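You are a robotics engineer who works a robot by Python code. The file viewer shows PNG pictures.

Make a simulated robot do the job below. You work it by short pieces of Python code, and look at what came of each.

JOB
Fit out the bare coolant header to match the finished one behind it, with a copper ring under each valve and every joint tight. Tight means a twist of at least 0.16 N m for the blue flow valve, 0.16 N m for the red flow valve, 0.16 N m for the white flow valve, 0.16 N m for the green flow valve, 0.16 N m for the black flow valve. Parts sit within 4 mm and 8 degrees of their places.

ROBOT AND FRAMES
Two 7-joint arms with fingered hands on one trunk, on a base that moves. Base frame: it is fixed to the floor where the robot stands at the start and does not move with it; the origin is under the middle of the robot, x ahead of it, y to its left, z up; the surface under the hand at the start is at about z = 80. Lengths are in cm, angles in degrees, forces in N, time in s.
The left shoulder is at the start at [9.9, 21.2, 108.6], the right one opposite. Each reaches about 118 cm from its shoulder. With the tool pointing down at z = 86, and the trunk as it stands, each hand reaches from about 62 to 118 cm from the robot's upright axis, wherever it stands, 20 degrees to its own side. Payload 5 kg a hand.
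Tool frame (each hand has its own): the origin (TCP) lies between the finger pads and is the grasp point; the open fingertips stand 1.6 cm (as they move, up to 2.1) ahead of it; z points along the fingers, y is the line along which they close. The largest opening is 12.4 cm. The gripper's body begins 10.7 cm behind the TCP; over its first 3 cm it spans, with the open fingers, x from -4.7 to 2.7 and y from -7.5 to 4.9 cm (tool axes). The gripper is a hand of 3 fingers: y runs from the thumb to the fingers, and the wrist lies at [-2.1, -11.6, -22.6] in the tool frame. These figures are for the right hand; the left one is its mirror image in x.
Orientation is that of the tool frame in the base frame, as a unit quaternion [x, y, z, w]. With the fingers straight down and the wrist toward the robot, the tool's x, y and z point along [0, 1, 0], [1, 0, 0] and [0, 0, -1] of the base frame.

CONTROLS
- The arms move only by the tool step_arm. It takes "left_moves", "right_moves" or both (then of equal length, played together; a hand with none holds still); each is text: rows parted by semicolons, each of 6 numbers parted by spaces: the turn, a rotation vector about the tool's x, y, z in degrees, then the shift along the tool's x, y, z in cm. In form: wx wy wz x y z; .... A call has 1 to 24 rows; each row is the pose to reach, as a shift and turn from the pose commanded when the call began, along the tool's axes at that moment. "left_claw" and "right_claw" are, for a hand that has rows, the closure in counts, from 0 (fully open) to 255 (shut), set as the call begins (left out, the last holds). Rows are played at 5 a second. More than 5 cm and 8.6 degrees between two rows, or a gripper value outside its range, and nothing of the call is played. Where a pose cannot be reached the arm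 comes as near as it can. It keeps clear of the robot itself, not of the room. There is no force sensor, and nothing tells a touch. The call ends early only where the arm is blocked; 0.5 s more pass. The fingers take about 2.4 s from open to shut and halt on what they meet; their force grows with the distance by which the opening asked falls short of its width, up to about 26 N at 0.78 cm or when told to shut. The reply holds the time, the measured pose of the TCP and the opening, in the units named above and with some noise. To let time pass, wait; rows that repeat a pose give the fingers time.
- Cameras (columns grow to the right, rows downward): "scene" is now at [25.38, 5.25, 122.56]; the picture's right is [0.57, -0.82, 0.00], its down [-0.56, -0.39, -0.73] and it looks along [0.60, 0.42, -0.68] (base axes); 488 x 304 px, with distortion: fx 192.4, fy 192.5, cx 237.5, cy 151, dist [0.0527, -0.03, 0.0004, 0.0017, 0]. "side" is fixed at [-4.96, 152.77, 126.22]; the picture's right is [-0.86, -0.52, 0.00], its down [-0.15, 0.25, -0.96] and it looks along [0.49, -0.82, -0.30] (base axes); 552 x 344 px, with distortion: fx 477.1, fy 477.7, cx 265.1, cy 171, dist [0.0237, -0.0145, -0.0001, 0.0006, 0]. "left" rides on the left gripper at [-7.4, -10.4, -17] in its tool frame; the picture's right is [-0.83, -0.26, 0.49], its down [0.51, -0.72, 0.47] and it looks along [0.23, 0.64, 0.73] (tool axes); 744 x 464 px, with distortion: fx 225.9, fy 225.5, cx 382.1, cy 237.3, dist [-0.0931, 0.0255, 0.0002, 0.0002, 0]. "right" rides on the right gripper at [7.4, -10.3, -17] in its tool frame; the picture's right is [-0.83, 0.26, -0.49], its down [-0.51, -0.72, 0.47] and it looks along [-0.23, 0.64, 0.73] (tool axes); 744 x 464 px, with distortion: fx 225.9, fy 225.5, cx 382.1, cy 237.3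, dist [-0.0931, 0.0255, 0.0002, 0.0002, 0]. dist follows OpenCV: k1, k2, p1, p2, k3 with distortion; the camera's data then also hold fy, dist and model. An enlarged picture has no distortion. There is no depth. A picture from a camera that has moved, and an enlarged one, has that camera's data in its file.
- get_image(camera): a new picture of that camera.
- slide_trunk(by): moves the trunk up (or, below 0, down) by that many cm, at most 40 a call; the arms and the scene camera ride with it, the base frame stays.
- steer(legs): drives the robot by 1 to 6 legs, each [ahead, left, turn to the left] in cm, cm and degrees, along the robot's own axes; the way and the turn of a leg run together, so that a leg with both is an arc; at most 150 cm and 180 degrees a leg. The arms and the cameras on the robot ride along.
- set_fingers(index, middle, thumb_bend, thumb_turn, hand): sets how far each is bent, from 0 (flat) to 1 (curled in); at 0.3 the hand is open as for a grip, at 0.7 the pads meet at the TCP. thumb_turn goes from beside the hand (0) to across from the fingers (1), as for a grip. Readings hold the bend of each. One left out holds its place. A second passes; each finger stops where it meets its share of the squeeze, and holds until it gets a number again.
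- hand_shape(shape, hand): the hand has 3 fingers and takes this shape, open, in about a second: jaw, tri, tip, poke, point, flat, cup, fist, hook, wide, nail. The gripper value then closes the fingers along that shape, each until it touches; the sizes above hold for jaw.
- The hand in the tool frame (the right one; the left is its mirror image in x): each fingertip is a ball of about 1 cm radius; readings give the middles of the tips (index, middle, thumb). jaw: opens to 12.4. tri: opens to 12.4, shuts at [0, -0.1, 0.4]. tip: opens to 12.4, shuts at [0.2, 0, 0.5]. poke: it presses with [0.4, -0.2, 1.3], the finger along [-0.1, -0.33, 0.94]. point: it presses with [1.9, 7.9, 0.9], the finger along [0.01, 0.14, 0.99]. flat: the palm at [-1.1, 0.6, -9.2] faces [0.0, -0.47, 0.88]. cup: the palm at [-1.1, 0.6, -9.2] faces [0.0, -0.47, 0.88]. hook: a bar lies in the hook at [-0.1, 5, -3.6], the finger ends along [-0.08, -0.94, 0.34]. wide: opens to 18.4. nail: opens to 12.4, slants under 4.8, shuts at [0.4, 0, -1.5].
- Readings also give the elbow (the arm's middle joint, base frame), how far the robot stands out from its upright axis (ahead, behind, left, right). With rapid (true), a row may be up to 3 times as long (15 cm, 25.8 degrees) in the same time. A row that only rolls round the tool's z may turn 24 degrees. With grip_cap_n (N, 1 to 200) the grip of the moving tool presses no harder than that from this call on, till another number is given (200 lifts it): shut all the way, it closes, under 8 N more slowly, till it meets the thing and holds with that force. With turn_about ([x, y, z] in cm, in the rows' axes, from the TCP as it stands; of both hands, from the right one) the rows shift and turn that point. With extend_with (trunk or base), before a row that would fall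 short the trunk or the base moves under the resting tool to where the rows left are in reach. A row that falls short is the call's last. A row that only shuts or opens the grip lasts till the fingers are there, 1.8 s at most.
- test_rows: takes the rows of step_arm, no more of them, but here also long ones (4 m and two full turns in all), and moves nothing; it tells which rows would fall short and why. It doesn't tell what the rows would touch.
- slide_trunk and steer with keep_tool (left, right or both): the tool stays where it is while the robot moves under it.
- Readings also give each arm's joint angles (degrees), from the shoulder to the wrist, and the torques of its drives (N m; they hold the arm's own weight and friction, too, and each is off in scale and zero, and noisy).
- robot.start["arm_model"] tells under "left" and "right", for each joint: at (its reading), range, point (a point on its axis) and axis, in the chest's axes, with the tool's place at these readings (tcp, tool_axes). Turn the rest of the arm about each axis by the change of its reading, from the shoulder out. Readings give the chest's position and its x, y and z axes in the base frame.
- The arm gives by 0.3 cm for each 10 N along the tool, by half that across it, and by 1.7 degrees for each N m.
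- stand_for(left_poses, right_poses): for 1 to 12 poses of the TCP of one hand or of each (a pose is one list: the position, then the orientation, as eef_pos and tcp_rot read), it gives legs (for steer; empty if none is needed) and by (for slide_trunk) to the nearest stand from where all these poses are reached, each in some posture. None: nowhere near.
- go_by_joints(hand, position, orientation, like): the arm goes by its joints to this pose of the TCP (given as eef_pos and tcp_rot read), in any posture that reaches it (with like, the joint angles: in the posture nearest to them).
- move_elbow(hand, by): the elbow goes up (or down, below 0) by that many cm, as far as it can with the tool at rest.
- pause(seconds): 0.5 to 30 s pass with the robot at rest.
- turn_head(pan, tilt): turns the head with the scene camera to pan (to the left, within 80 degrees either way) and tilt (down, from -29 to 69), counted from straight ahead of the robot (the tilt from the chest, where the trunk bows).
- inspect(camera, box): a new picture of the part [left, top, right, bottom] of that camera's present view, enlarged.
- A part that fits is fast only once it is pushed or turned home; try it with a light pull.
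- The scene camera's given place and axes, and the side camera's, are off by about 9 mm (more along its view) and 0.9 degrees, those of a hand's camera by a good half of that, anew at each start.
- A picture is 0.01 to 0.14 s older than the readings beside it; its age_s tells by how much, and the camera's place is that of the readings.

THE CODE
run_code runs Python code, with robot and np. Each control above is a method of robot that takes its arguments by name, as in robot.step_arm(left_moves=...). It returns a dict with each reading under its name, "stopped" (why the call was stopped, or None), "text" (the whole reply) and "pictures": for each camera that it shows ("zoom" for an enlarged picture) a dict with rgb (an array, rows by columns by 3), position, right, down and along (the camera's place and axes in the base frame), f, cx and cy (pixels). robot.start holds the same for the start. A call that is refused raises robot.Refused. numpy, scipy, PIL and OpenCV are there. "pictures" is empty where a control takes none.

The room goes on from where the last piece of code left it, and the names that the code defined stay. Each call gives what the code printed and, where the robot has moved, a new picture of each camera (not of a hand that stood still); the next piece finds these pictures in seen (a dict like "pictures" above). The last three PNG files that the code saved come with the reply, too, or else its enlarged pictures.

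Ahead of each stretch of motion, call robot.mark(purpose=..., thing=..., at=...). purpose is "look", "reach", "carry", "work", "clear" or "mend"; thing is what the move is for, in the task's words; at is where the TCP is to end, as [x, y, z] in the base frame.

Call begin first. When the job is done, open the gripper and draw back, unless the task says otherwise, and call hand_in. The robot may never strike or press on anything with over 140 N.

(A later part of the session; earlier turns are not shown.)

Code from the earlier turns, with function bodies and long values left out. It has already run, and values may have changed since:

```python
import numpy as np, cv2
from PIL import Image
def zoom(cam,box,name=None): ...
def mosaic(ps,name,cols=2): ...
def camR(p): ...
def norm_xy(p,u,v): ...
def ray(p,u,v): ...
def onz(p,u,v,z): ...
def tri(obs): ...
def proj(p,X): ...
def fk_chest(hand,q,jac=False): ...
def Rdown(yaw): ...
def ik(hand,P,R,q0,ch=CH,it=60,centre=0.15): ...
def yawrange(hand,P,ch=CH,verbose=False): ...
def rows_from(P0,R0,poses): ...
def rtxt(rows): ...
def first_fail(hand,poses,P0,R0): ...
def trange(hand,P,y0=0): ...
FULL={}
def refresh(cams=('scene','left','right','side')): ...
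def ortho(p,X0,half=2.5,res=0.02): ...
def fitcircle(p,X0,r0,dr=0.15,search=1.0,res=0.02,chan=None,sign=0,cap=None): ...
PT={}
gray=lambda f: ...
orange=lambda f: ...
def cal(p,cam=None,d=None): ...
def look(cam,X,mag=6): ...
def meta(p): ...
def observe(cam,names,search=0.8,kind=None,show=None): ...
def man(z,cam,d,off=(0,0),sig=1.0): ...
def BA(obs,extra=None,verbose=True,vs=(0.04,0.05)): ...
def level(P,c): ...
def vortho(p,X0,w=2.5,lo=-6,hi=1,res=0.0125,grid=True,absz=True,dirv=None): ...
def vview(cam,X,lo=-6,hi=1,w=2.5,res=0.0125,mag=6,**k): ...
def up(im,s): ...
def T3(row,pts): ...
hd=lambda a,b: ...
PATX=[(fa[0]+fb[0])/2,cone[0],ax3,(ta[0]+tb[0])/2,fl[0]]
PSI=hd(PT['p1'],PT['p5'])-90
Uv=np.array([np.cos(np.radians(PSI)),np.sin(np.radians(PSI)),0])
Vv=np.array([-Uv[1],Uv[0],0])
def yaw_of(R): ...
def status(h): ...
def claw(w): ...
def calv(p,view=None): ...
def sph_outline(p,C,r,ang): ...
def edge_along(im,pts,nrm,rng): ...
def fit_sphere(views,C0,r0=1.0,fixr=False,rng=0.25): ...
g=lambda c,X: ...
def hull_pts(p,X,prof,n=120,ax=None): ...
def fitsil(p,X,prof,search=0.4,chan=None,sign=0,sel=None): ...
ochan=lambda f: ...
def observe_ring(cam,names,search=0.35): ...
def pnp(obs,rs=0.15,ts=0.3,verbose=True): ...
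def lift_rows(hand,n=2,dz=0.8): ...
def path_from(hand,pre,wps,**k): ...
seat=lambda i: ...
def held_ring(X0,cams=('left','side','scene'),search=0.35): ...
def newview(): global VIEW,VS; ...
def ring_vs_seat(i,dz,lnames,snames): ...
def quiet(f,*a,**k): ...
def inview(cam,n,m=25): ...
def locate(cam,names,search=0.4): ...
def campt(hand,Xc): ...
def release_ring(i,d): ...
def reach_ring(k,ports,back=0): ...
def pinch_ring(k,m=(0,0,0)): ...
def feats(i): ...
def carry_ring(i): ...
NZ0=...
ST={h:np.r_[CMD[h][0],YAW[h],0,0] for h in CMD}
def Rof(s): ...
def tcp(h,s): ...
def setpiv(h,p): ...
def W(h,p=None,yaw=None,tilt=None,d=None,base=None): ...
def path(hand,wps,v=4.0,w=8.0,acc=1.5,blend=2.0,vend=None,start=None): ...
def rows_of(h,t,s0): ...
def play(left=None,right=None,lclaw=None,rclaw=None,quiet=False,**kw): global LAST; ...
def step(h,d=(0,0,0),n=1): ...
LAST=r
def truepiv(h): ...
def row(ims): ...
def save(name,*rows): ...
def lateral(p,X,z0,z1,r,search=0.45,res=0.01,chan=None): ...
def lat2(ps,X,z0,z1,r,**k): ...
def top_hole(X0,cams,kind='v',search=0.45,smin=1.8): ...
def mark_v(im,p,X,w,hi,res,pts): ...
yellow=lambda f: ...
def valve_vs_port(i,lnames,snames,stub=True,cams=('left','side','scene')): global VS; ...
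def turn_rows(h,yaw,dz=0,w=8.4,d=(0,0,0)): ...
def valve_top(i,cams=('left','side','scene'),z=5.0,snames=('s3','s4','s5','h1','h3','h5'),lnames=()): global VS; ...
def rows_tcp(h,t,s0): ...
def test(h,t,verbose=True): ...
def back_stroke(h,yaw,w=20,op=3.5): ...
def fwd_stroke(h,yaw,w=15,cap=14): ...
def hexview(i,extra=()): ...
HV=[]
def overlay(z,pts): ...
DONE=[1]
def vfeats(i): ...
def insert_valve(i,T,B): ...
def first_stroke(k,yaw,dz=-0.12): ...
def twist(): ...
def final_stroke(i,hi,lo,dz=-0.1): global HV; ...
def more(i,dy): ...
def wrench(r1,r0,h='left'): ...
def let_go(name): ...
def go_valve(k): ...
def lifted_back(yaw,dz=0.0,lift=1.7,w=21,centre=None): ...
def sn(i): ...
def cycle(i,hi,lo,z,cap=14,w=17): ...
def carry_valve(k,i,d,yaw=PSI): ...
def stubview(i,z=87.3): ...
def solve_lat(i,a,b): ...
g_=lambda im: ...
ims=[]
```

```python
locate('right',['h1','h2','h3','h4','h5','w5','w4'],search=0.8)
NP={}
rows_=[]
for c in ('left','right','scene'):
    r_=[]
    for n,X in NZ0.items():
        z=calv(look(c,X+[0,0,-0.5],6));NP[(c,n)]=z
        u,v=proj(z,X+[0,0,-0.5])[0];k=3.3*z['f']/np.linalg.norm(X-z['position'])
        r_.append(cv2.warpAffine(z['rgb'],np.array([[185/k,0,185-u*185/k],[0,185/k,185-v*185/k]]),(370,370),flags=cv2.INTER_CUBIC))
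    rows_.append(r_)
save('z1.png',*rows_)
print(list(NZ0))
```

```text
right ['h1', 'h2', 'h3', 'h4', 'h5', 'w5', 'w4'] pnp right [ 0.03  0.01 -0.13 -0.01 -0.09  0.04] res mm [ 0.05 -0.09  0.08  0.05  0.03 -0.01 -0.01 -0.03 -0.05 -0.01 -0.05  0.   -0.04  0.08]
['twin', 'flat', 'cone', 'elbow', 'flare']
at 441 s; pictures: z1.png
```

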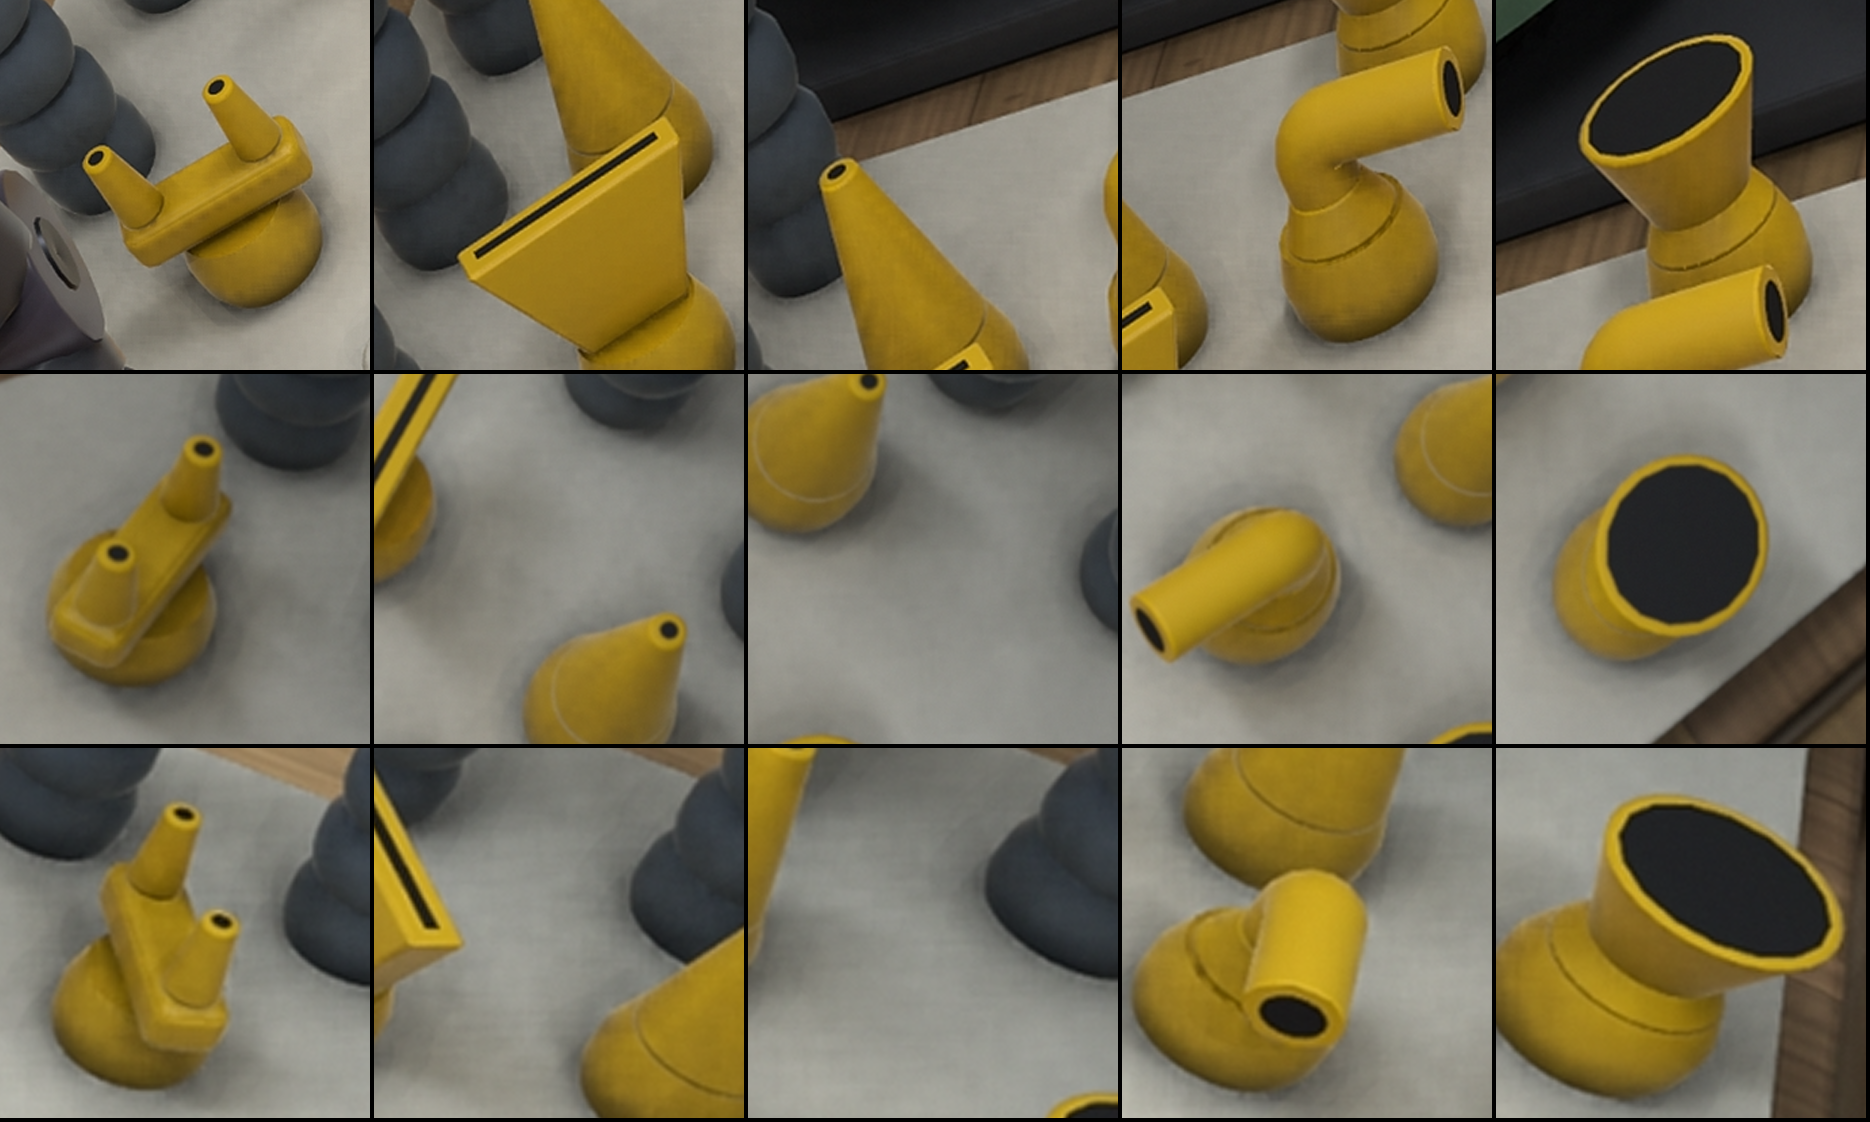

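```python
def cp(c,n,px,py,Xc=None,half=3.3,S=185):
    z=NP[(c,n)];X=NZ0[n];u,v=proj(z,X+[0,0,-0.5])[0];k=half*z['f']/np.linalg.norm(X-z['position'])
    return (z,u+(px-S)*k/S,v+(py-S)*k/S)
A,ra=tri([cp('left','twin',96,159),cp('right','twin',203,76),cp('scene','twin',183,66)])
Bq,rb=tri([cp('left','twin',216,87),cp('right','twin',118,179),cp('scene','twin',221,172)])
print('twin',A,ra,Bq,rb,(A+Bq)/2,np.degrees(np.arctan2(*(A-Bq)[1::-1])),np.linalg.norm(A-Bq))
C,rc=tri([cp('left','cone',88,171),cp('right','flat',295,256)]);print('cone',C,rc)
E,re=tri([cp('left','elbow',330,88),cp('right','elbow',29,255),cp('scene','elbow',171,268)]);print('elbow',E,re)
F,rf=tri([cp('left','flare',171,100),cp('right','flare',187,171),cp('scene','flare',226,132)]);print('flare',F,rf)
G,rg=tri([cp('left','flat',283,134),cp('scene','flat',57,178)]);print('flat near',G,rg)
H_=onz(*cp('left','flat',102,255),G[2]);print('flat far',H_,(G+H_)/2,np.degrees(np.arctan2(*(H_-G)[1::-1])))
for n,X in (('twin',(A+Bq)/2),('cone',C),('flare',F),('flat',(G+H_)/2)): print(n,(X-PT['h1'])@Uv,(X-PT['h1'])@Vv)
print([( round((PT['h%d'%i]-PT['h1'])@Uv,2),round((PT['h%d'%i]-PT['h1'])@Vv,2)) for i in range(1,6)])
NZ0['twin']=np.r_[((A+Bq)/2)[:2],84];NZ0['cone']=np.r_[C[:2],84];NZ0['flare']=np.r_[F[:2],84];NZ0['flat']=np.r_[((G+H_)/2)[:2],84]
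rows_=[]
for c in ('left','right','scene'):
    r_=[]
    for n,X in NZ0.items():
        z=calv(look(c,X+[0,0,-0.5],6));NP[(c,n)]=z
        u,v=proj(z,X+[0,0,-0.5])[0];k=3.3*z['f']/np.linalg.norm(X-z['position'])
        r_.append(cv2.warpAffine(z['rgb'],np.array([[185/k,0,185-u*185/k],[0,185/k,185-v*185/k]]),(370,370),flags=cv2.INTER_CUBIC))
    rows_.append(r_)
save('z1.png',*rows_)
save('z2.png',[g_(vortho(NP[('left',n)],X,2.3,-3.8,3,0.0125)) for n,X in NZ0.items()],[g_(vortho(NP[('scene',n)],X,2.3,-3.8,3,0.0125)) for n,X in NZ0.items()])
```

```text
twin [63.58 17.13 85.42] [0.01, 0.01, 0.01] [61.76 15.56 85.44] [0.01, 0.01, 0.01] [62.67 16.35 85.43] 40.738488032478415 2.404151231835473
cone [65.39  3.74 86.02] [0.0, 0.0]
elbow [58.9   2.51 84.6 ] [0.02, 0.01, 0.01]
flare [62.24 -2.16 84.98] [0.02, 0.02, 0.02]
flat near [61.68  7.41 85.47] [0.02, 0.02]
flat far [63.99  9.62 85.47] [62.83  8.51 85.47] 43.83528623532947
twin -4.522074693640948 -2.740509369278834
cone -4.1838644485189525 -15.632392875233217
flare -8.37350892513441 -20.845926189845375
flat -5.809944170104247 -10.470396451652118
[(np.float64(0.0), np.float64(0.0)), (np.float64(0.02), np.float64(-5.21)), (np.float64(0.02), np.float64(-10.41)), (np.float64(0.03), np.float64(-15.61)), (np.float64(0.04), np.float64(-20.82))]
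at 441 s; pictures: z1.png, z2.png
```

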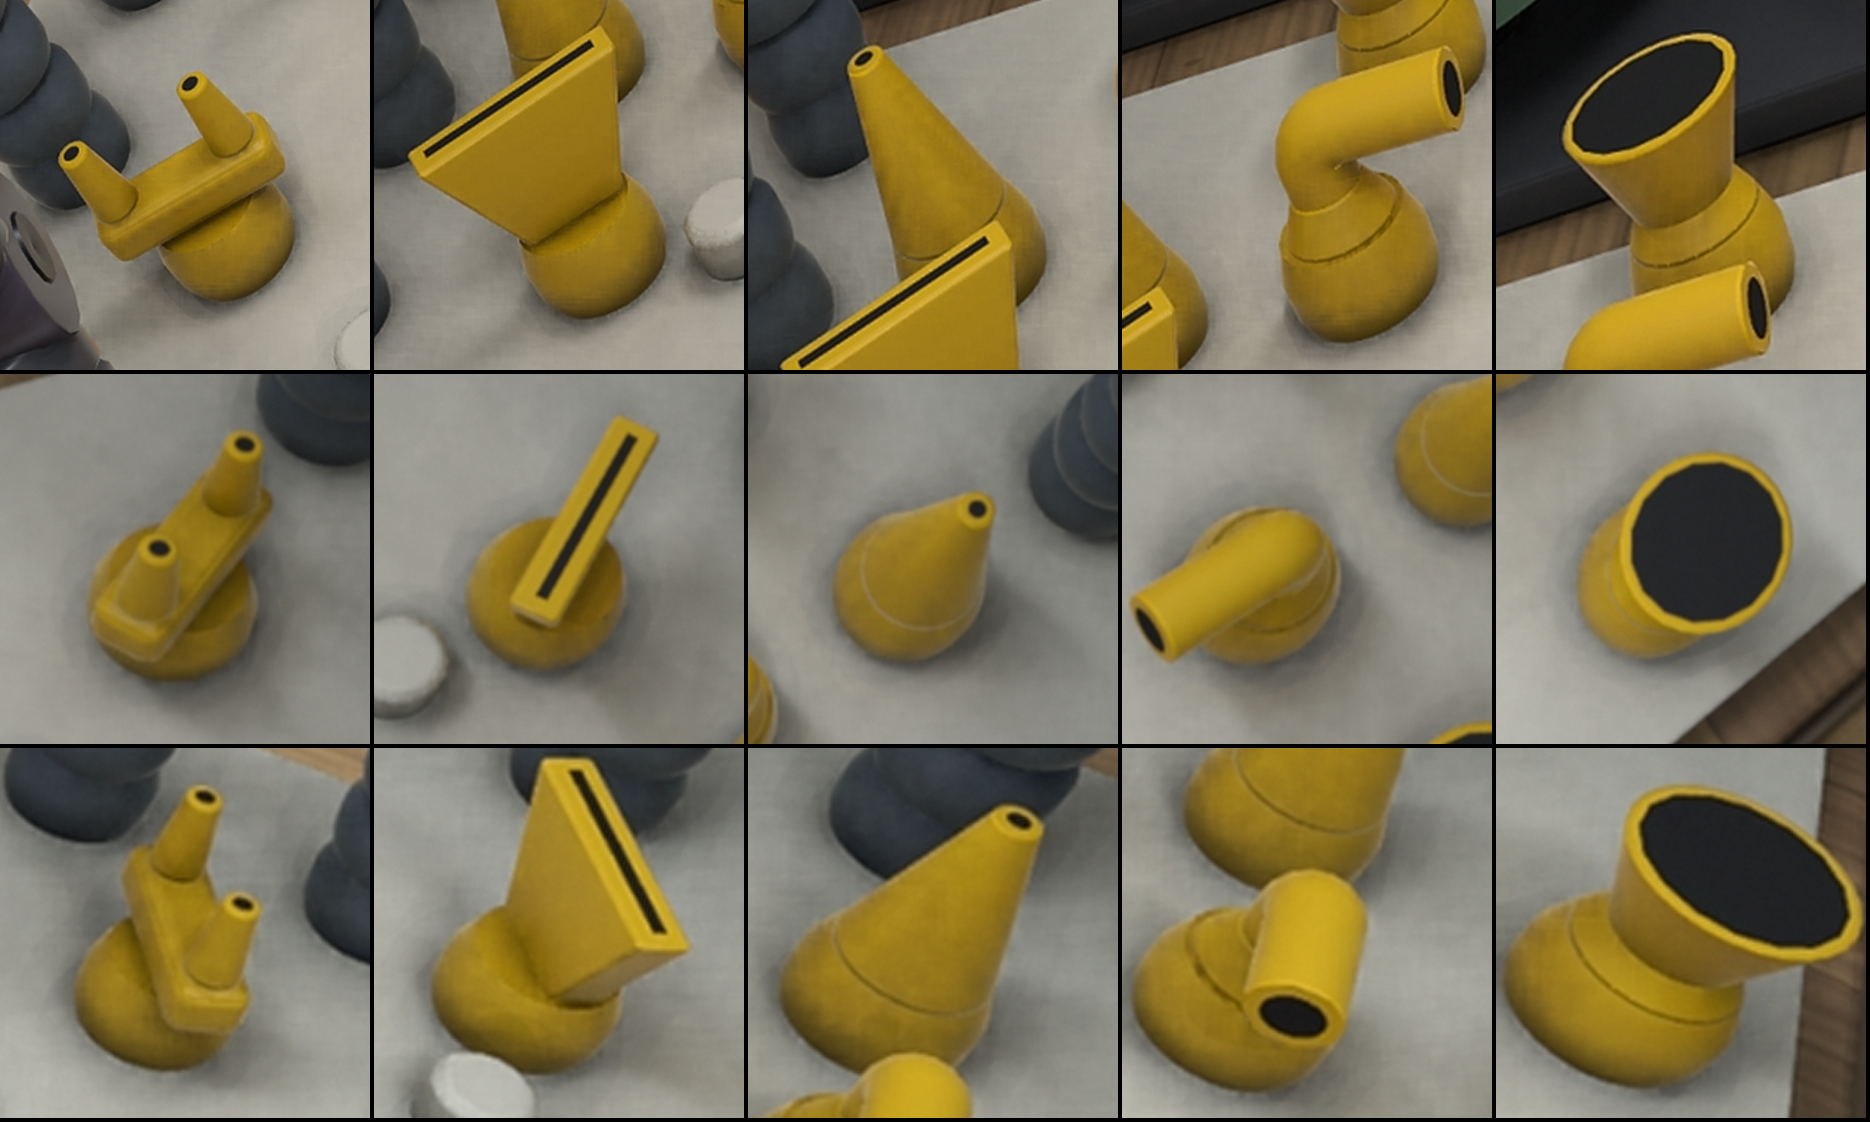

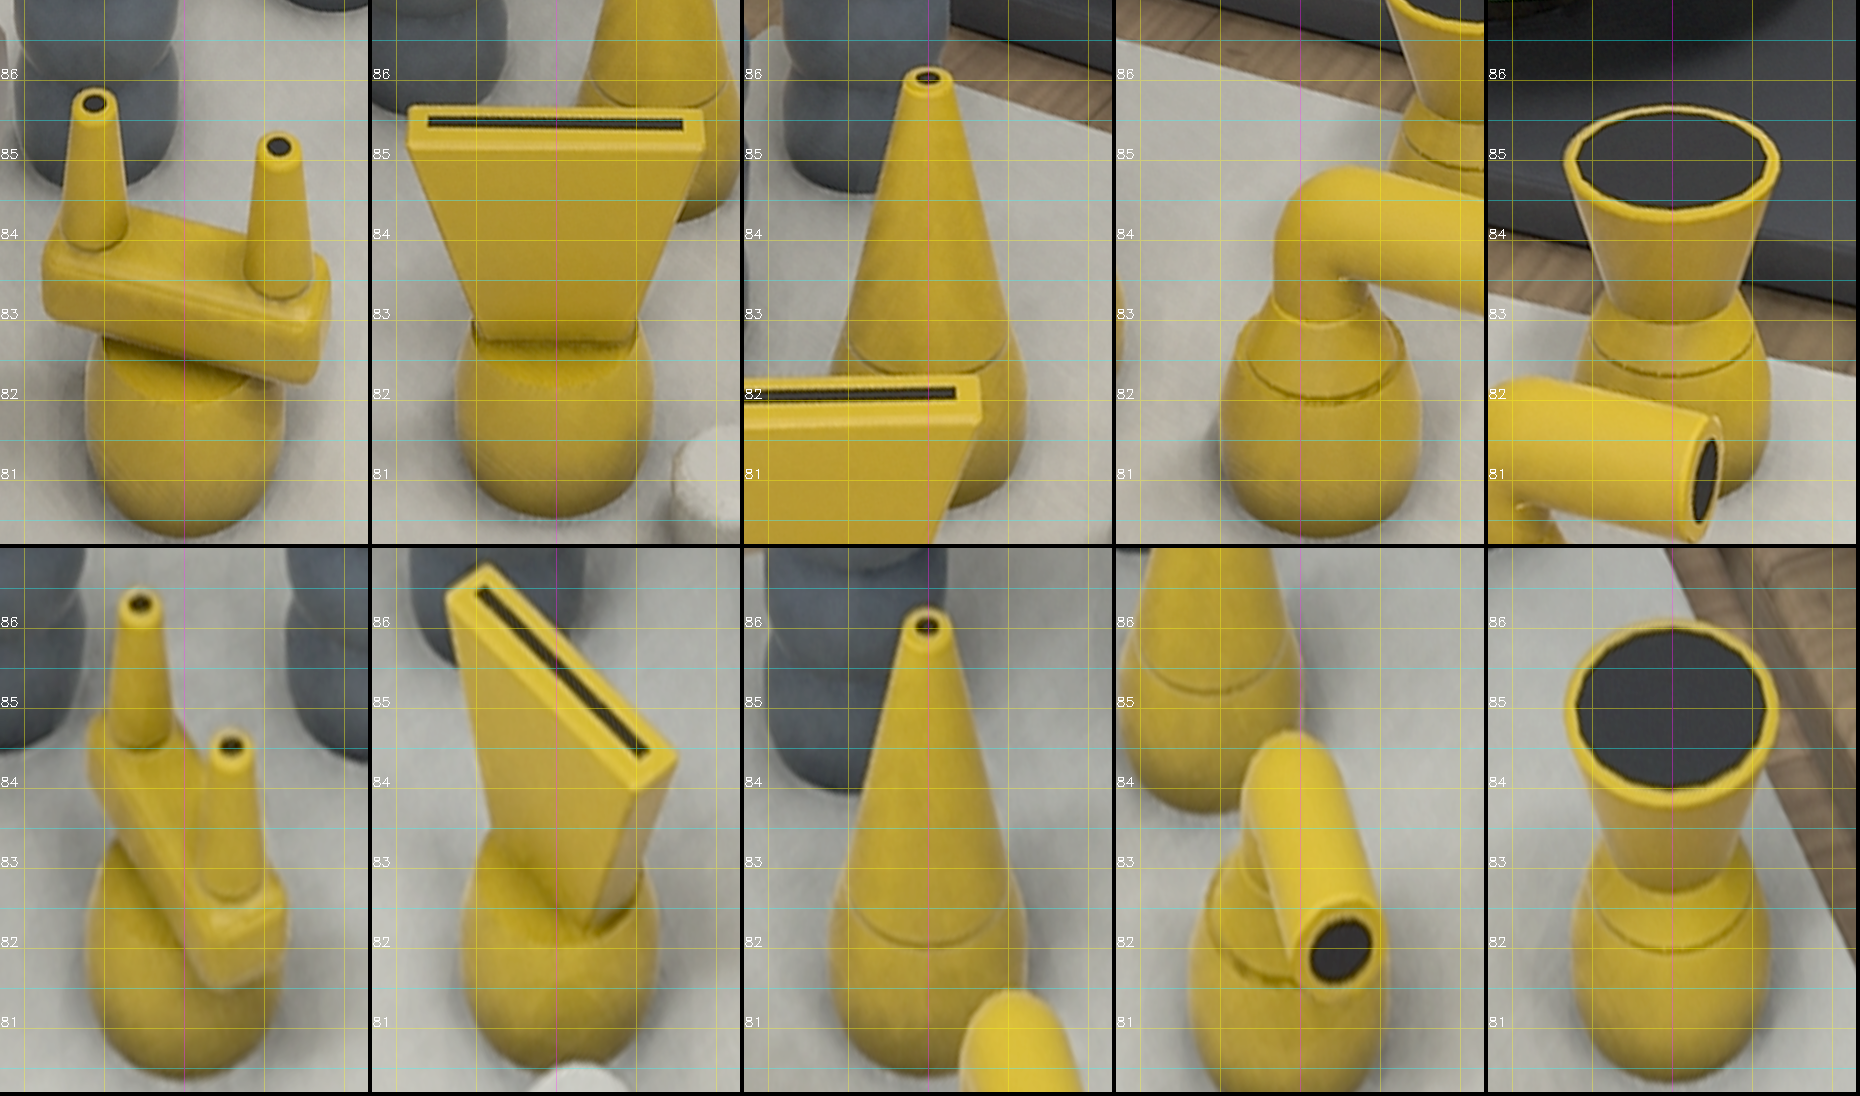

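```python
PP={}
rows_=[]
for c in ('right','scene','side'):
    r_=[]
    for i,X in enumerate(PATX):
        z=calv(look(c,X,6));PP[(c,i)]=z
        u,v=proj(z,X)[0];k=4.0*z['f']/((X-z['position'])@z['along'])
        r_.append(cv2.warpAffine(z['rgb'],np.array([[185/k,0,185-u*185/k],[0,185/k,185-v*185/k]]),(370,370),flags=cv2.INTER_CUBIC))
    rows_.append(r_)
save('z1.png',*rows_)
```

```text
at 441 s; pictures: z1.png
```

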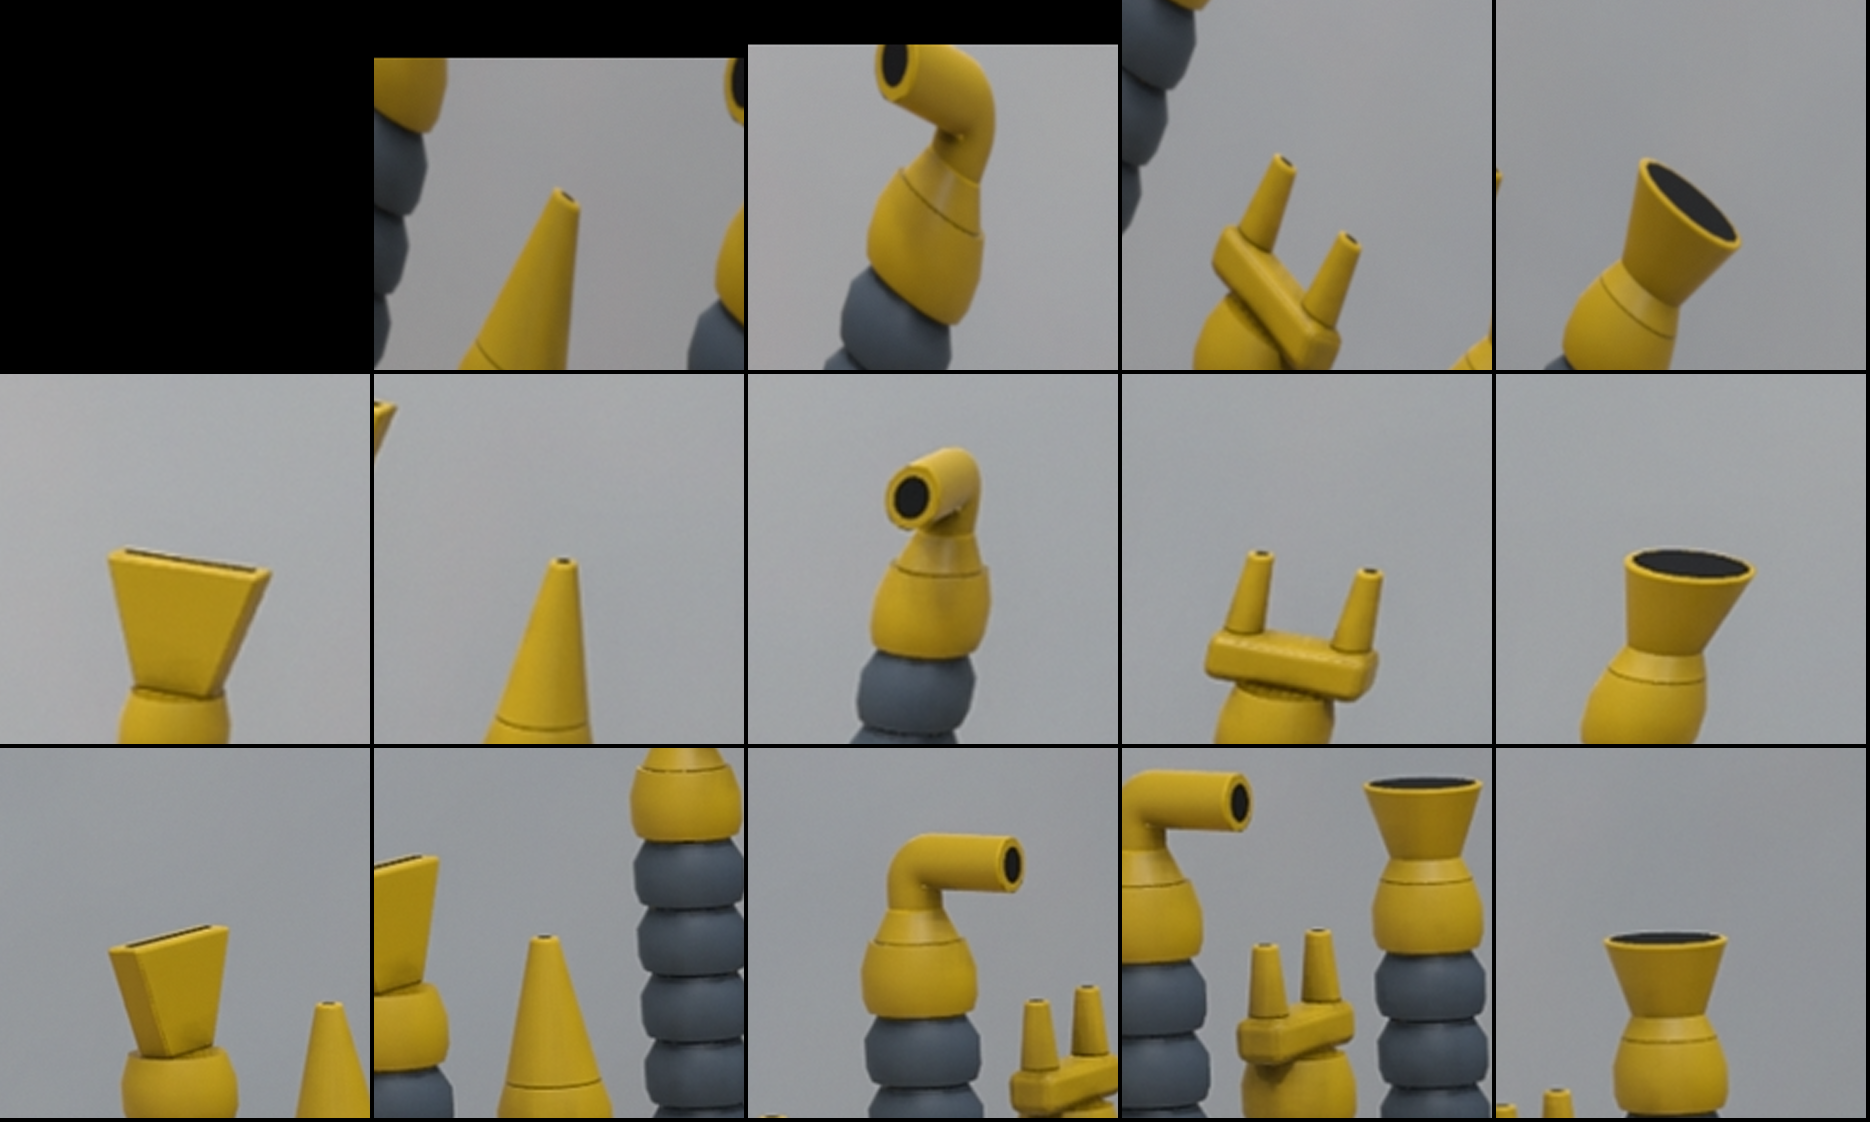

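```python
def pp(c,i,px,py):
    z=PP[(c,i)];X=PATX[i];u,v=proj(z,X)[0];k=4.0*z['f']/((X-z['position'])@z['along'])
    return (z,u+(px-374*i-185)*k/185,v+(py-374*['right','scene','side'].index(c)-185)*k/185)
a,ra=tri([pp('right',3,1285,160),pp('scene',3,1262,553),pp('side',3,1265,945)])
b,rb=tri([pp('right',3,1351,238),pp('scene',3,1370,571),pp('side',3,1318,930)])
print('twin',a,b,ra,rb,np.degrees(np.arctan2(*(a-b)[1::-1])),np.linalg.norm(a-b))
a,ra=tri([pp('scene',0,126,551),pp('side',0,127,947)]);b,rb=tri([pp('scene',0,255,570),pp('side',0,211,927)])
print('flat',a,b,ra,rb,np.degrees(np.arctan2(*(a-b)[1::-1])),np.linalg.norm(a-b))
m,rm=tri([pp('right',2,894,63),pp('scene',2,912,497),pp('side',2,1012,864)]);print('elbow',m,rm,np.degrees(np.arctan2(*(m-PATX[2])[1::-1])),np.linalg.norm((m-PATX[2])[:2]))
print('row heading',np.degrees(np.arctan2(*(PATX[0]-PATX[4])[1::-1])),np.degrees(np.arctan2(*(PT['p1']-PT['p5'])[1::-1])))
# tray nozzles, finer
A_,ra=tri([cp('left','flat',428-374,154),cp('right','flat',631-374,437-374),cp('scene','flat',576-374,770-748)])
B_,rb=tri([cp('left','flat',592-374,43),cp('right','flat',542-374,597-374),cp('scene','flat',660-374,932-748)])
print('tray flat',A_,B_,ra,rb,(A_+B_)/2,np.degrees(np.arctan2(*(A_-B_)[1::-1])))
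ps=[NP[(c,'elbow')] for c in ('left','scene')]
el=lat2(ps,np.r_[61.3,2.95,0],81.7,82.2,1.24,chan=yellow);print('elbow axis',el,np.degrees(np.arctan2(*(E[:2]-el)[::-1])),np.linalg.norm(E[:2]-el))
for n in ('twin','flat','flare'):
    print(n,lat2([NP[(c,n)] for c in ('left','scene')],NZ0[n],81.7,82.2,1.24,chan=yellow),NZ0[n])
NZ={'twin':np.r_[((A+Bq)/2)[:2],81.25],'flat':np.r_[((A_+B_)/2)[:2],81.25],'cone':np.r_[C[:2],81.25],'flare':np.r_[F[:2],81.25],'elbow':np.r_[el,81.25]}
NZH={'twin':40.7,'flat':np.degrees(np.arctan2(*(A_-B_)[1::-1])),'elbow':np.degrees(np.arctan2(*(E[:2]-el)[::-1]))}
print(NZ,NZH)
```

```text
twin [ 86.33  41.62 106.6 ] [ 86.78  39.26 106.6 ] [0.02, 0.02, 0.01] [0.01, 0.0, 0.01] 100.793506119532 2.402597917401481
flat [ 82.75  60.88 108.09] [ 83.27  57.7  108.1 ] [0.01, 0.01] [0.01, 0.01] 99.27327229301302 3.219086759126002
elbow [ 83.01  46.27 110.26] [0.05, 0.0, 0.05] -168.62054485167164 2.0126624090100376
row heading 100.45295883404852 100.73695641518702
tray flat [64.03  9.55 85.43] [61.75  7.37 85.42] [0.03, 0.0, 0.03] [0.02, 0.01, 0.02] [62.89  8.46 85.42] 43.658911930020636
elbow axis [61.26  2.97] -168.97269528879357 2.402910787219889
twin [62.68 16.33] [62.67 16.35 84.  ]
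flat [62.9   8.47] [62.83  8.51 84.  ]
flare [62.28 -2.15] [62.24 -2.16 84.  ]
{'twin': array([62.67, 16.35, 81.25]), 'flat': array([62.89,  8.46, 81.25]), 'cone': array([65.39,  3.74, 81.25]), 'flare': array([62.24, -2.16, 81.25]), 'elbow': array([61.26,  2.97, 81.25])} {'twin': 40.7, 'flat': np.float64(43.658911930020636), 'elbow': np.float64(-168.97269528879357)}
at 441 s; pictures: none, as the robot has not moved
```

```python
HN={1:3,2:4,3:5,4:6,5:7}           # tray index -> links
HP={5:4,4:2,3:5,2:1,1:3}           # port -> tray index
PNAME={1:'blue',2:'red',3:'white',4:'green',5:'black'}
TRAYH=[1,2,3,4,5];TRAYN=list(NZ);HDONE=[];NDONE=[]
NPORT={1:'flat',2:'cone',3:'elbow',4:'twin',5:'flare'}
def noz_sph(n,X,hd_):
    e=np.array([np.cos(np.radians(hd_)),np.sin(np.radians(hd_)),0]);z=np.array([0,0,1.]);s=[(X+0.75*z,1.25)]
    if n=='twin': s+=[(X+2.05*z+t*e,0.65) for t in (-1.2,-0.6,0,0.6,1.2)]+[(X+h*z+t*e,0.42) for t in (-1.2,1.2) for h in (2.8,3.3,3.85)]
    if n=='flat': s+=[(X+h*z+t*(0.6+(h-1.6)*0.36)*e,0.5) for h in (1.9,2.5,3.1,3.8) for t in (-1,-0.5,0,0.5,1)]
    if n=='cone': s+=[(X+h*z,1.05-(h-1.6)*0.23) for h in (1.8,2.6,3.3,3.9,4.45)]
    if n=='flare': s+=[(X+2*z,0.95),(X+2.8*z,1.1)]+[(X+3.4*z+1.0*np.array([np.cos(a),np.sin(a),0]),0.4) for a in np.arange(0,6.28,0.6)]
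    if n=='elbow': s+=[(X+1.8*z,0.95),(X+2.7*z,0.6)]+[(X+3.35*z+t*e,0.62) for t in (0.1,0.7,1.3,1.9,2.1)]
    return s
def hose_sph(X,n): return [(X+[0,0,0.75+1.5*k],1.25) for k in range(n)]+[(X+[0,0,1.5*n+0.7],0.8)]
def obstacles(skip=()):
    o={}
    for k in TRAYH: o['h%d'%k]=hose_sph(np.r_[PT['h%d'%k][:2],81.25],HN[k])
    for n in TRAYN: o[n]=noz_sph(n,NZ[n],NZH.get(n,0))
    for i in range(1,6):
        w=PT['w%d'%i];o['v%d'%i]=[(w-[0,0,0.68],0.8),(w-[0,0,2.5],1.7)]
        if i in HDONE: o['H%d'%i]=hose_sph(w-[0,0,1.38],HN[HP[i]])
        if i in NDONE: o['N%d'%i]=noz_sph(NPORT[i],w+[0,0,1.5*HN[HP[i]]-1.38],PSI+(180 if i==3 else 90))
    return {k:v for k,v in o.items() if k not in skip}
def hand_sph(w):
    s=[];h=w/2
    def seg(a,b,r0,r1,n=5):
        for t in np.linspace(0,1,n): s.append((np.array(a)*(1-t)+np.array(b)*t,r0+(r1-r0)*t))
    seg([0,-h-1,0.4],[0,-h-2.4,-2.2],1.05,1.25);seg([0,-h-2.4,-2.2],[-0.5,-5,-6],1.25,1.7);seg([-0.5,-5,-6],[-0.5,-4.5,-10],1.7,2.5)
    for x in (-0.88,1.58):
        seg([x,h+1,0.45],[x,h+3.0,-1.0],1.05,1.1);seg([x,h+3.0,-1.0],[x,h+4,-4],1.1,1.2);seg([x,h+4,-4],[x,3.8,-9.5],1.2,1.3)
    for x in (-1.2,1,3.2):
        for y in (-6,-3.5,-1,1.2,3.4): s.append((np.array([x,y,-12.2]),1.6))
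    return s
def clear(tr,w,held=(),skip=(),start=None,h='left'):
    S_=hand_sph(w)+list(held);C=np.array([c for c,r in S_]);r=np.array([r for c,r in S_]);nh=len(S_)-len(held)
    pts=[ST[h] if start is None else start]+list(tr);best={}
    ob=obstacles(skip)
    for j,(a,b) in enumerate(zip(pts[:-1],pts[1:])):
        for t in (0.25,0.5,0.75,1):
            P,R=tcp(h,a*(1-t)+b*t);Q=P+C@R.T
            for k,v in ob.items():
                D=np.linalg.norm(Q[:,None]-np.array([c for c,_ in v])[None],axis=-1)-r[:,None]-np.array([q for _,q in v])[None]
                m=D.min()
                if m<best.get(k,(9,))[0]: best[k]=(round(float(m),2),j,'held' if np.unravel_index(D.argmin(),D.shape)[0]>=nh else 'hand')
    print('clear:',sorted([(v,k) for k,v in best.items() if v[0]<2.0]))
    return min([v[0] for v in best.values()]+[9])
ERR=np.array([-0.21,-0.02,0.19])
print('ERR now',truepiv('left')-ST['left'][:3])
setpiv('left',[0.36,0.1,0.45])
def hose_grip(k): return PT['h%d'%k]-[0,0,2.88]
G=hose_grip(4)-ERR
wp=[W('left',d=[0,0,6.5]),W('left',p=G+[0,0,6.5],yaw=-15),W('left',p=G,yaw=-15)]
trL=path('left',wp,v=3.6,w=8,acc=1.0,blend=3.0,vend=0.45)
print(len(trL),test('left',trL));clear(trL,4.0)
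trR=path('right',[W('right',p=[56,-30,104],yaw=35)],v=3.6,acc=1.2);print(len(trR),test('right',trR))
print(LAST['right_elbow'],LAST['right_joint angles'])
```

```text
ERR now [-0.19 -0.04  0.21]
left hand would fall short: row 11, 12, 13, 14, 15, 16, 17, 18 (row 11: joint 2 at its end (1 is at the shoulder); short by 0.3 cm and 0.0 degrees; another post
17 False
clear: [((0.23, 0, 'hand'), 'v5'), ((0.62, 15, 'hand'), 'h4'), ((1.32, 13, 'hand'), 'h5'), ((1.49, 0, 'hand'), 'v4'), ((1.97, 16, 'hand'), 'cone')]
11 True
[44.08, -51.62, 110.45] [122.5, 53.0, -65.0, 119.6, 77.7, -80.8, 36.2]
at 441 s; pictures: scene, side
```

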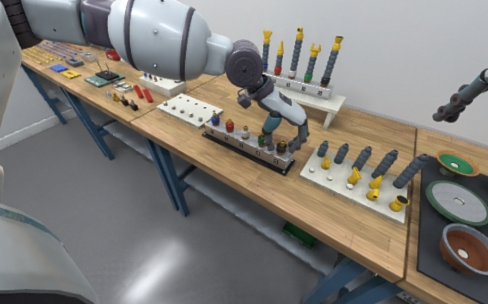

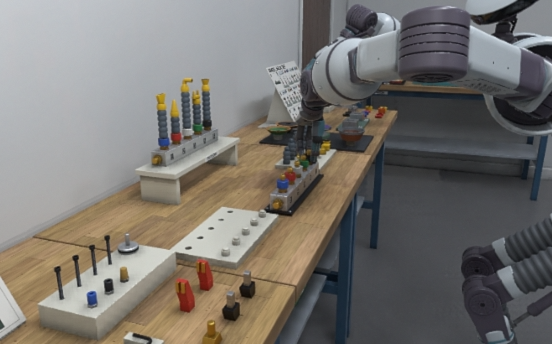

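```python
r=robot.test_rows(left_moves=rtxt(rows_tcp('left',trL,ST['left'])));print(r['text'][:900])
print([(j['range']) for j in robot.start['arm_model']['left']['joints']] if 'joints' in robot.start['arm_model']['left'] else robot.start['arm_model']['left'])
print(LAST['chest position'] if 'chest position' in LAST else [k for k in LAST if 'chest' in k])
def tq(h,wps):
    t=path(h,wps,v=4,w=8,acc=4);return test(h,t,verbose=False)
for nm,X in (('h3',hose_grip(3)),('h4',hose_grip(4)),('h5',hose_grip(5)),('flare',NZ['flare']+[0,0,1.2]),('elbow',NZ['elbow']+[0,0,1.2]),('cone',NZ['cone']+[0,0,1.2]),('flat',NZ['flat']+[0,0,1.2])):
    print(nm,[(y,int(tq('left',[W('left',d=[0,0,6.5]),W('left',p=np.r_[X[:2],99],yaw=y),W('left',p=X,yaw=y)]))) for y in (10,-15,-30,-45,-60,-80,-100)])
```

```text
left hand would fall short: row 11, 12, 13, 14, 15, 16, 17 (row 11: joint 2 at its end (1 is at the shoulder); short by 0.3 cm and 0.0 degrees; another posture of the arm reaches the last pose; with extend_with the robot looks for a place from which the rows are in reach)
left fingertips at the last pose, as now bent (base frame): [[72.2, 2.6, 88.6], [72.8, 5.0, 88.6], [66.7, 4.9, 88.8]]
{'at': [19.67, 65.7, 66.38, 112.57, 80.55, -104.81, 0.13], 'range': [[-66.0, 170.0], [-23.0, 147.0], [-147.0, 147.0], [2.0, 144.0], [-164.0, 164.0], [-115.0, 115.0], [-172.0, 172.0]], 'point': [[2.0, 12.79, 0.0], [2.0, 21.17, 0.0], [3.99, 34.25, -5.56], [8.97, 66.13, -15.23], [10.07, 69.65, -1.12], [11.14, 69.6, 28.89], [16.41, 69.59, 27.29]], 'axis': [[0.0, -1.0, 0.0], [0.9417, 0.0, 0.3366], [-0.1385, -0.9114, 0.3875], [0.9857, -0.1649, -0.0356], [-0.0358, 0.0017, -0.9994], [-0.0008, -1.0, -0.0017], [-0.957, 0.0003, 0.29]], 'slides': [False, False, False, False, False, False, False], 'tcp': [33.79, 67.45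, 17.51], 'tool_axes': [[0.0002, 1.0, -0.0005], [0.8076, 0.0002, 0.5898], [0.5898, -0.0005, -0.8076]]}
[1.0, -1.17, 111.48]
h3 [(10, 0), (-15, 1), (-30, 1), (-45, 1), (-60, 1), (-80, 1), (-100, 0)]
h4 [(10, 0), (-15, 0), (-30, 0), (-45, 0), (-60, 0), (-80, 0), (-100, 0)]
h5 [(10, 0), (-15, 0), (-30, 0), (-45, 0), (-60, 0), (-80, 0), (-100, 0)]
flare [(10, 0), (-15, 0), (-30, 0), (-45, 0), (-60, 0), (-80, 0), (-100, 0)]
elbow [(10, 0), (-15, 0), (-30, 1), (-45, 1), (-60, 1), (-80, 1), (-100, 0)]
cone [(10, 0), (-15, 0), (-30, 0), (-45, 1), (-60, 1), (-80, 0), (-100, 0)]
flat [(10, 0), (-15, 1), (-30, 1), (-45, 1), (-60, 1), (-80, 1), (-100, 1)]
at 441 s; pictures: scene, side
```

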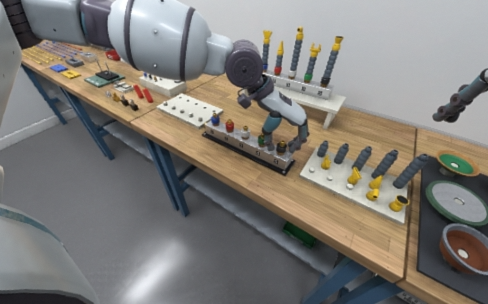

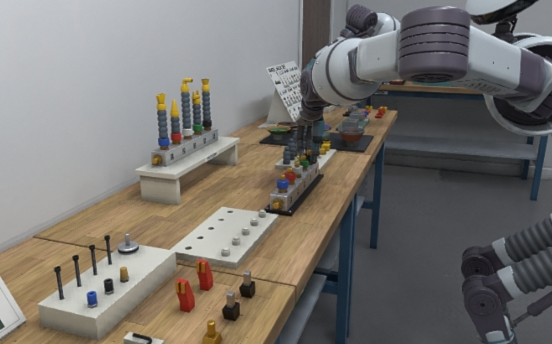

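```python
setpiv('right',[-0.36,0.1,0.45])
for i in (1,2,3,4,5):
    X=PT['w%d'%i]+[0,0,1.5*HN[HP[i]]]
    print('port',i,[(y,int(tq('right',[W('right',p=X+[0,0,4],yaw=y),W('right',p=X-[0,0,4],yaw=y)]))) for y in (-20,-5,10,25,40,55,70,85,100,120,140,190)])
for nm,X in (('h1',hose_grip(1)),('h5',hose_grip(5)),('flare',NZ['flare']+[0,0,1.2]),('cone',NZ['cone']+[0,0,1.2]),('flat',NZ['flat']+[0,0,1.2]),('twin',NZ['twin']+[0,0,1.2])):
    print(nm,[(y,int(tq('right',[W('right',p=np.r_[X[:2],99],yaw=y),W('right',p=X,yaw=y)]))) for y in (-60,-45,-30,-15,10,40,70,100,135)])
```

```text
port 1 [(-20, 0), (-5, 0), (10, 0), (25, 0), (40, 0), (55, 0), (70, 0), (85, 0), (100, 0), (120, 0), (140, 0), (190, 0)]
port 2 [(-20, 0), (-5, 0), (10, 0), (25, 0), (40, 0), (55, 0), (70, 0), (85, 0), (100, 0), (120, 0), (140, 0), (190, 0)]
port 3 [(-20, 0), (-5, 0), (10, 0), (25, 0), (40, 0), (55, 0), (70, 0), (85, 0), (100, 0), (120, 0), (140, 0), (190, 0)]
port 4 [(-20, 0), (-5, 0), (10, 0), (25, 0), (40, 0), (55, 0), (70, 0), (85, 0), (100, 0), (120, 0), (140, 0), (190, 0)]
port 5 [(-20, 0), (-5, 0), (10, 1), (25, 1), (40, 1), (55, 1), (70, 1), (85, 1), (100, 0), (120, 0), (140, 0), (190, 1)]
h1 [(-60, 1), (-45, 1), (-30, 1), (-15, 1), (10, 1), (40, 1), (70, 1), (100, 1), (135, 1)]
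h5 [(-60, 1), (-45, 1), (-30, 1), (-15, 1), (10, 1), (40, 1), (70, 1), (100, 1), (135, 1)]
flare [(-60, 1), (-45, 1), (-30, 1), (-15, 1), (10, 1), (40, 1), (70, 1), (100, 1), (135, 1)]
cone [(-60, 1), (-45, 1), (-30, 1), (-15, 1), (10, 1), (40, 1), (70, 1), (100, 1), (135, 1)]
flat [(-60, 1), (-45, 1), (-30, 1), (-15, 1), (10, 1), (40, 1), (70, 1), (100, 1), (135, 1)]
twin [(-60, 0), (-45, 1), (-30, 1), (-15, 1), (10, 1), (40, 1), (70, 1), (100, 1), (135, 1)]
at 441 s; pictures: scene, side
```

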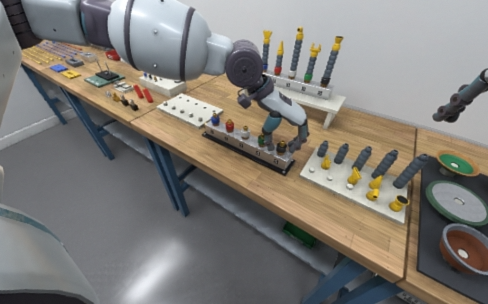

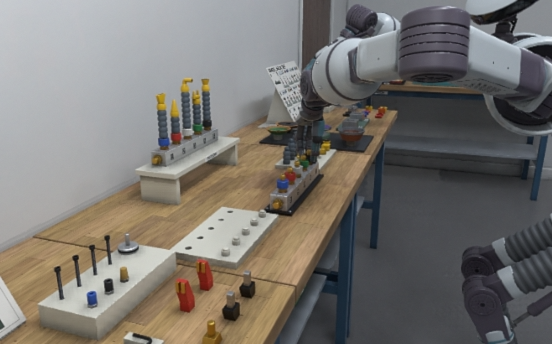

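```python
def test2(tl,tr,verbose=True):
    tl,tr=list(tl),list(tr);n=max(len(tl),len(tr));tl+=[tl[-1]]*(n-len(tl));tr+=[tr[-1]]*(n-len(tr))
    k=max(1,int(np.ceil(n/23)));tl=tl[k-1::k]+tl[-1:];tr=tr[k-1::k]+tr[-1:]
    r=robot.test_rows(left_moves=rtxt(rows_tcp('left',tl,ST['left'])),right_moves=rtxt(rows_tcp('right',tr,ST['right'])))
    ok='short' not in r['text']
    if verbose and not ok: print([l[:200] for l in r['text'].split('\n') if 'short' in l])
    return ok
tl=path('left',[W('left',d=[0,0,7]),W('left',p=[50,80,100],yaw=-30)],v=5,acc=4)
print(len(tl),test('left',tl))
for i in (1,2,3,4,5):
    X=PT['w%d'%i]+[0,0,1.5*HN[HP[i]]];out=[]
    for y in (-5,10,25,40,55,70,85,100,120):
        tr=[ST['right']]*5+path('right',[W('right',p=X+[0,0,4],yaw=y),W('right',p=X-[0,0,4],yaw=y)],v=4,acc=4)
        out.append((y,int(test2(tl,tr,verbose=(y==55)))))
    print('port',i,out)
```

```text
13 True
port 1 [(-5, 0), (10, 1), (25, 1), (40, 1), (55, 1), (70, 1), (85, 1), (100, 1), (120, 1)]
port 2 [(-5, 1), (10, 1), (25, 1), (40, 1), (55, 1), (70, 1), (85, 1), (100, 1), (120, 1)]
port 3 [(-5, 1), (10, 1), (25, 1), (40, 1), (55, 1), (70, 1), (85, 1), (100, 1), (120, 1)]
port 4 [(-5, 1), (10, 1), (25, 1), (40, 1), (55, 1), (70, 1), (85, 1), (100, 1), (120, 1)]
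port 5 [(-5, 1), (10, 1), (25, 1), (40, 1), (55, 1), (70, 1), (85, 1), (100, 1), (120, 1)]
at 441 s; pictures: scene, side
```

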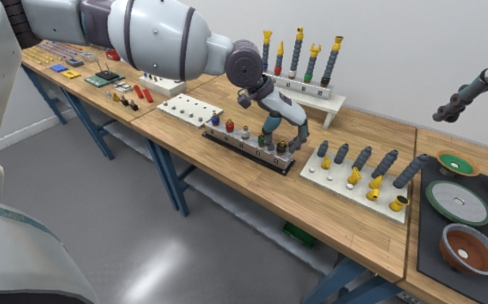

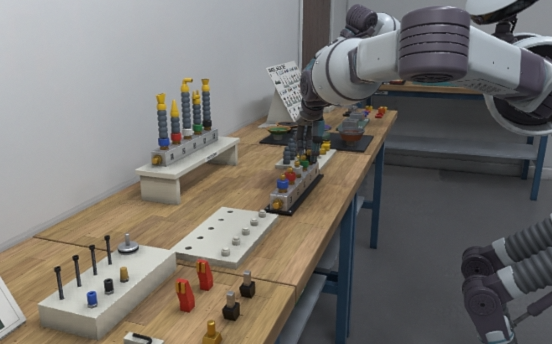

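```python
_hs=hand_sph
def hand_sph(w,h='right'):
    s=_hs(w)
    return s if h=='left' else [(c*[-1,1,1],r) for c,r in s]
def clear(tr,w,held=(),skip=(),start=None,h='right'):
    S_=hand_sph(w,h)+list(held);C=np.array([c for c,r in S_]);r=np.array([r for c,r in S_]);nh=len(S_)-len(held)
    pts=[ST[h] if start is None else start]+list(tr);best={}
    ob=obstacles(skip)
    for j,(a,b) in enumerate(zip(pts[:-1],pts[1:])):
        for t in (0.25,0.5,0.75,1):
            P,R=tcp(h,a*(1-t)+b*t);Q=P+C@R.T
            for k,v in ob.items():
                D=np.linalg.norm(Q[:,None]-np.array([c for c,_ in v])[None],axis=-1)-r[:,None]-np.array([q for _,q in v])[None]
                m=D.min()
                if m<best.get(k,(9,))[0]: best[k]=(round(float(m),2),j,'held' if np.unravel_index(D.argmin(),D.shape)[0]>=nh else 'hand')
    print('clear:',sorted([(v,k) for k,v in best.items() if v[0]<2.0]))
    return min([v[0] for v in best.values()]+[9])
trL=path('left',[W('left',d=[0,0,8]),W('left',p=[53,80,104])],v=4.4,acc=1.2,blend=3)
G=hose_grip(4)
trR=path('right',[W('right',p=G+[0,0,10],yaw=20),W('right',p=G+[0,0,4.8],yaw=20)],v=2.2,acc=0.8,blend=3,vend=0.5)
trR=[ST['right']]*(len(trL)-len(trR))+trR
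print(len(trL),len(trR),test2(trL,trR));a=clear(trL,4,h='left');b=clear(trR,4)
if b>0.8:
    robot.mark(purpose='reach',thing='6-link hose',at=list(tcp('right',trR[-1])[0]))
    play(trL,trR,rclaw=claw(3.9))
```

```text
17 17 True
clear: [((0.24, 0, 'hand'), 'v5'), ((1.51, 0, 'hand'), 'v4')]
clear: []
t 444.4 left cmd [ 52.67  79.82 104.45] yaw -45.0 err [ 0.12 -0.12 -0.06] [-0.26  0.02  0.18] w 4.07 [0.58, 0.58, 0.57, 1.0]
   tips [[-0.88, 2.9, 0.49], [1.58, 2.95, 0.5], [-0.01, -3.09, 0.35]] q [-22.5, 112.6, 61.5, 51.9, 133.9, -87.0, -71.6] tau [31.76, 23.73, 18.15, -3.85, 1.62, -0.55, 0.13] elbow [9.26, 65.51, 119.88]
t 444.4 right cmd [69.31  4.84 94.  ] yaw 20.0 err [-0.07 -0.02 -0.25] [0.04 0.25 0.2 ] w 3.77 [0.58, 0.58, 0.58, 1.0]
   tips [[0.78, 2.9, 0.54], [-1.62, 2.88, 0.47], [-0.04, -2.91, 0.43]] q [118.3, 41.1, -73.3, 112.7, 57.9, -84.0, 59.0] tau [43.08, 0.1, 18.52, 1.19, -0.78, 0.54, 0.08] elbow [49.02, -43.0, 106.55]
at 444 s; pictures: scene, right, left, side
```

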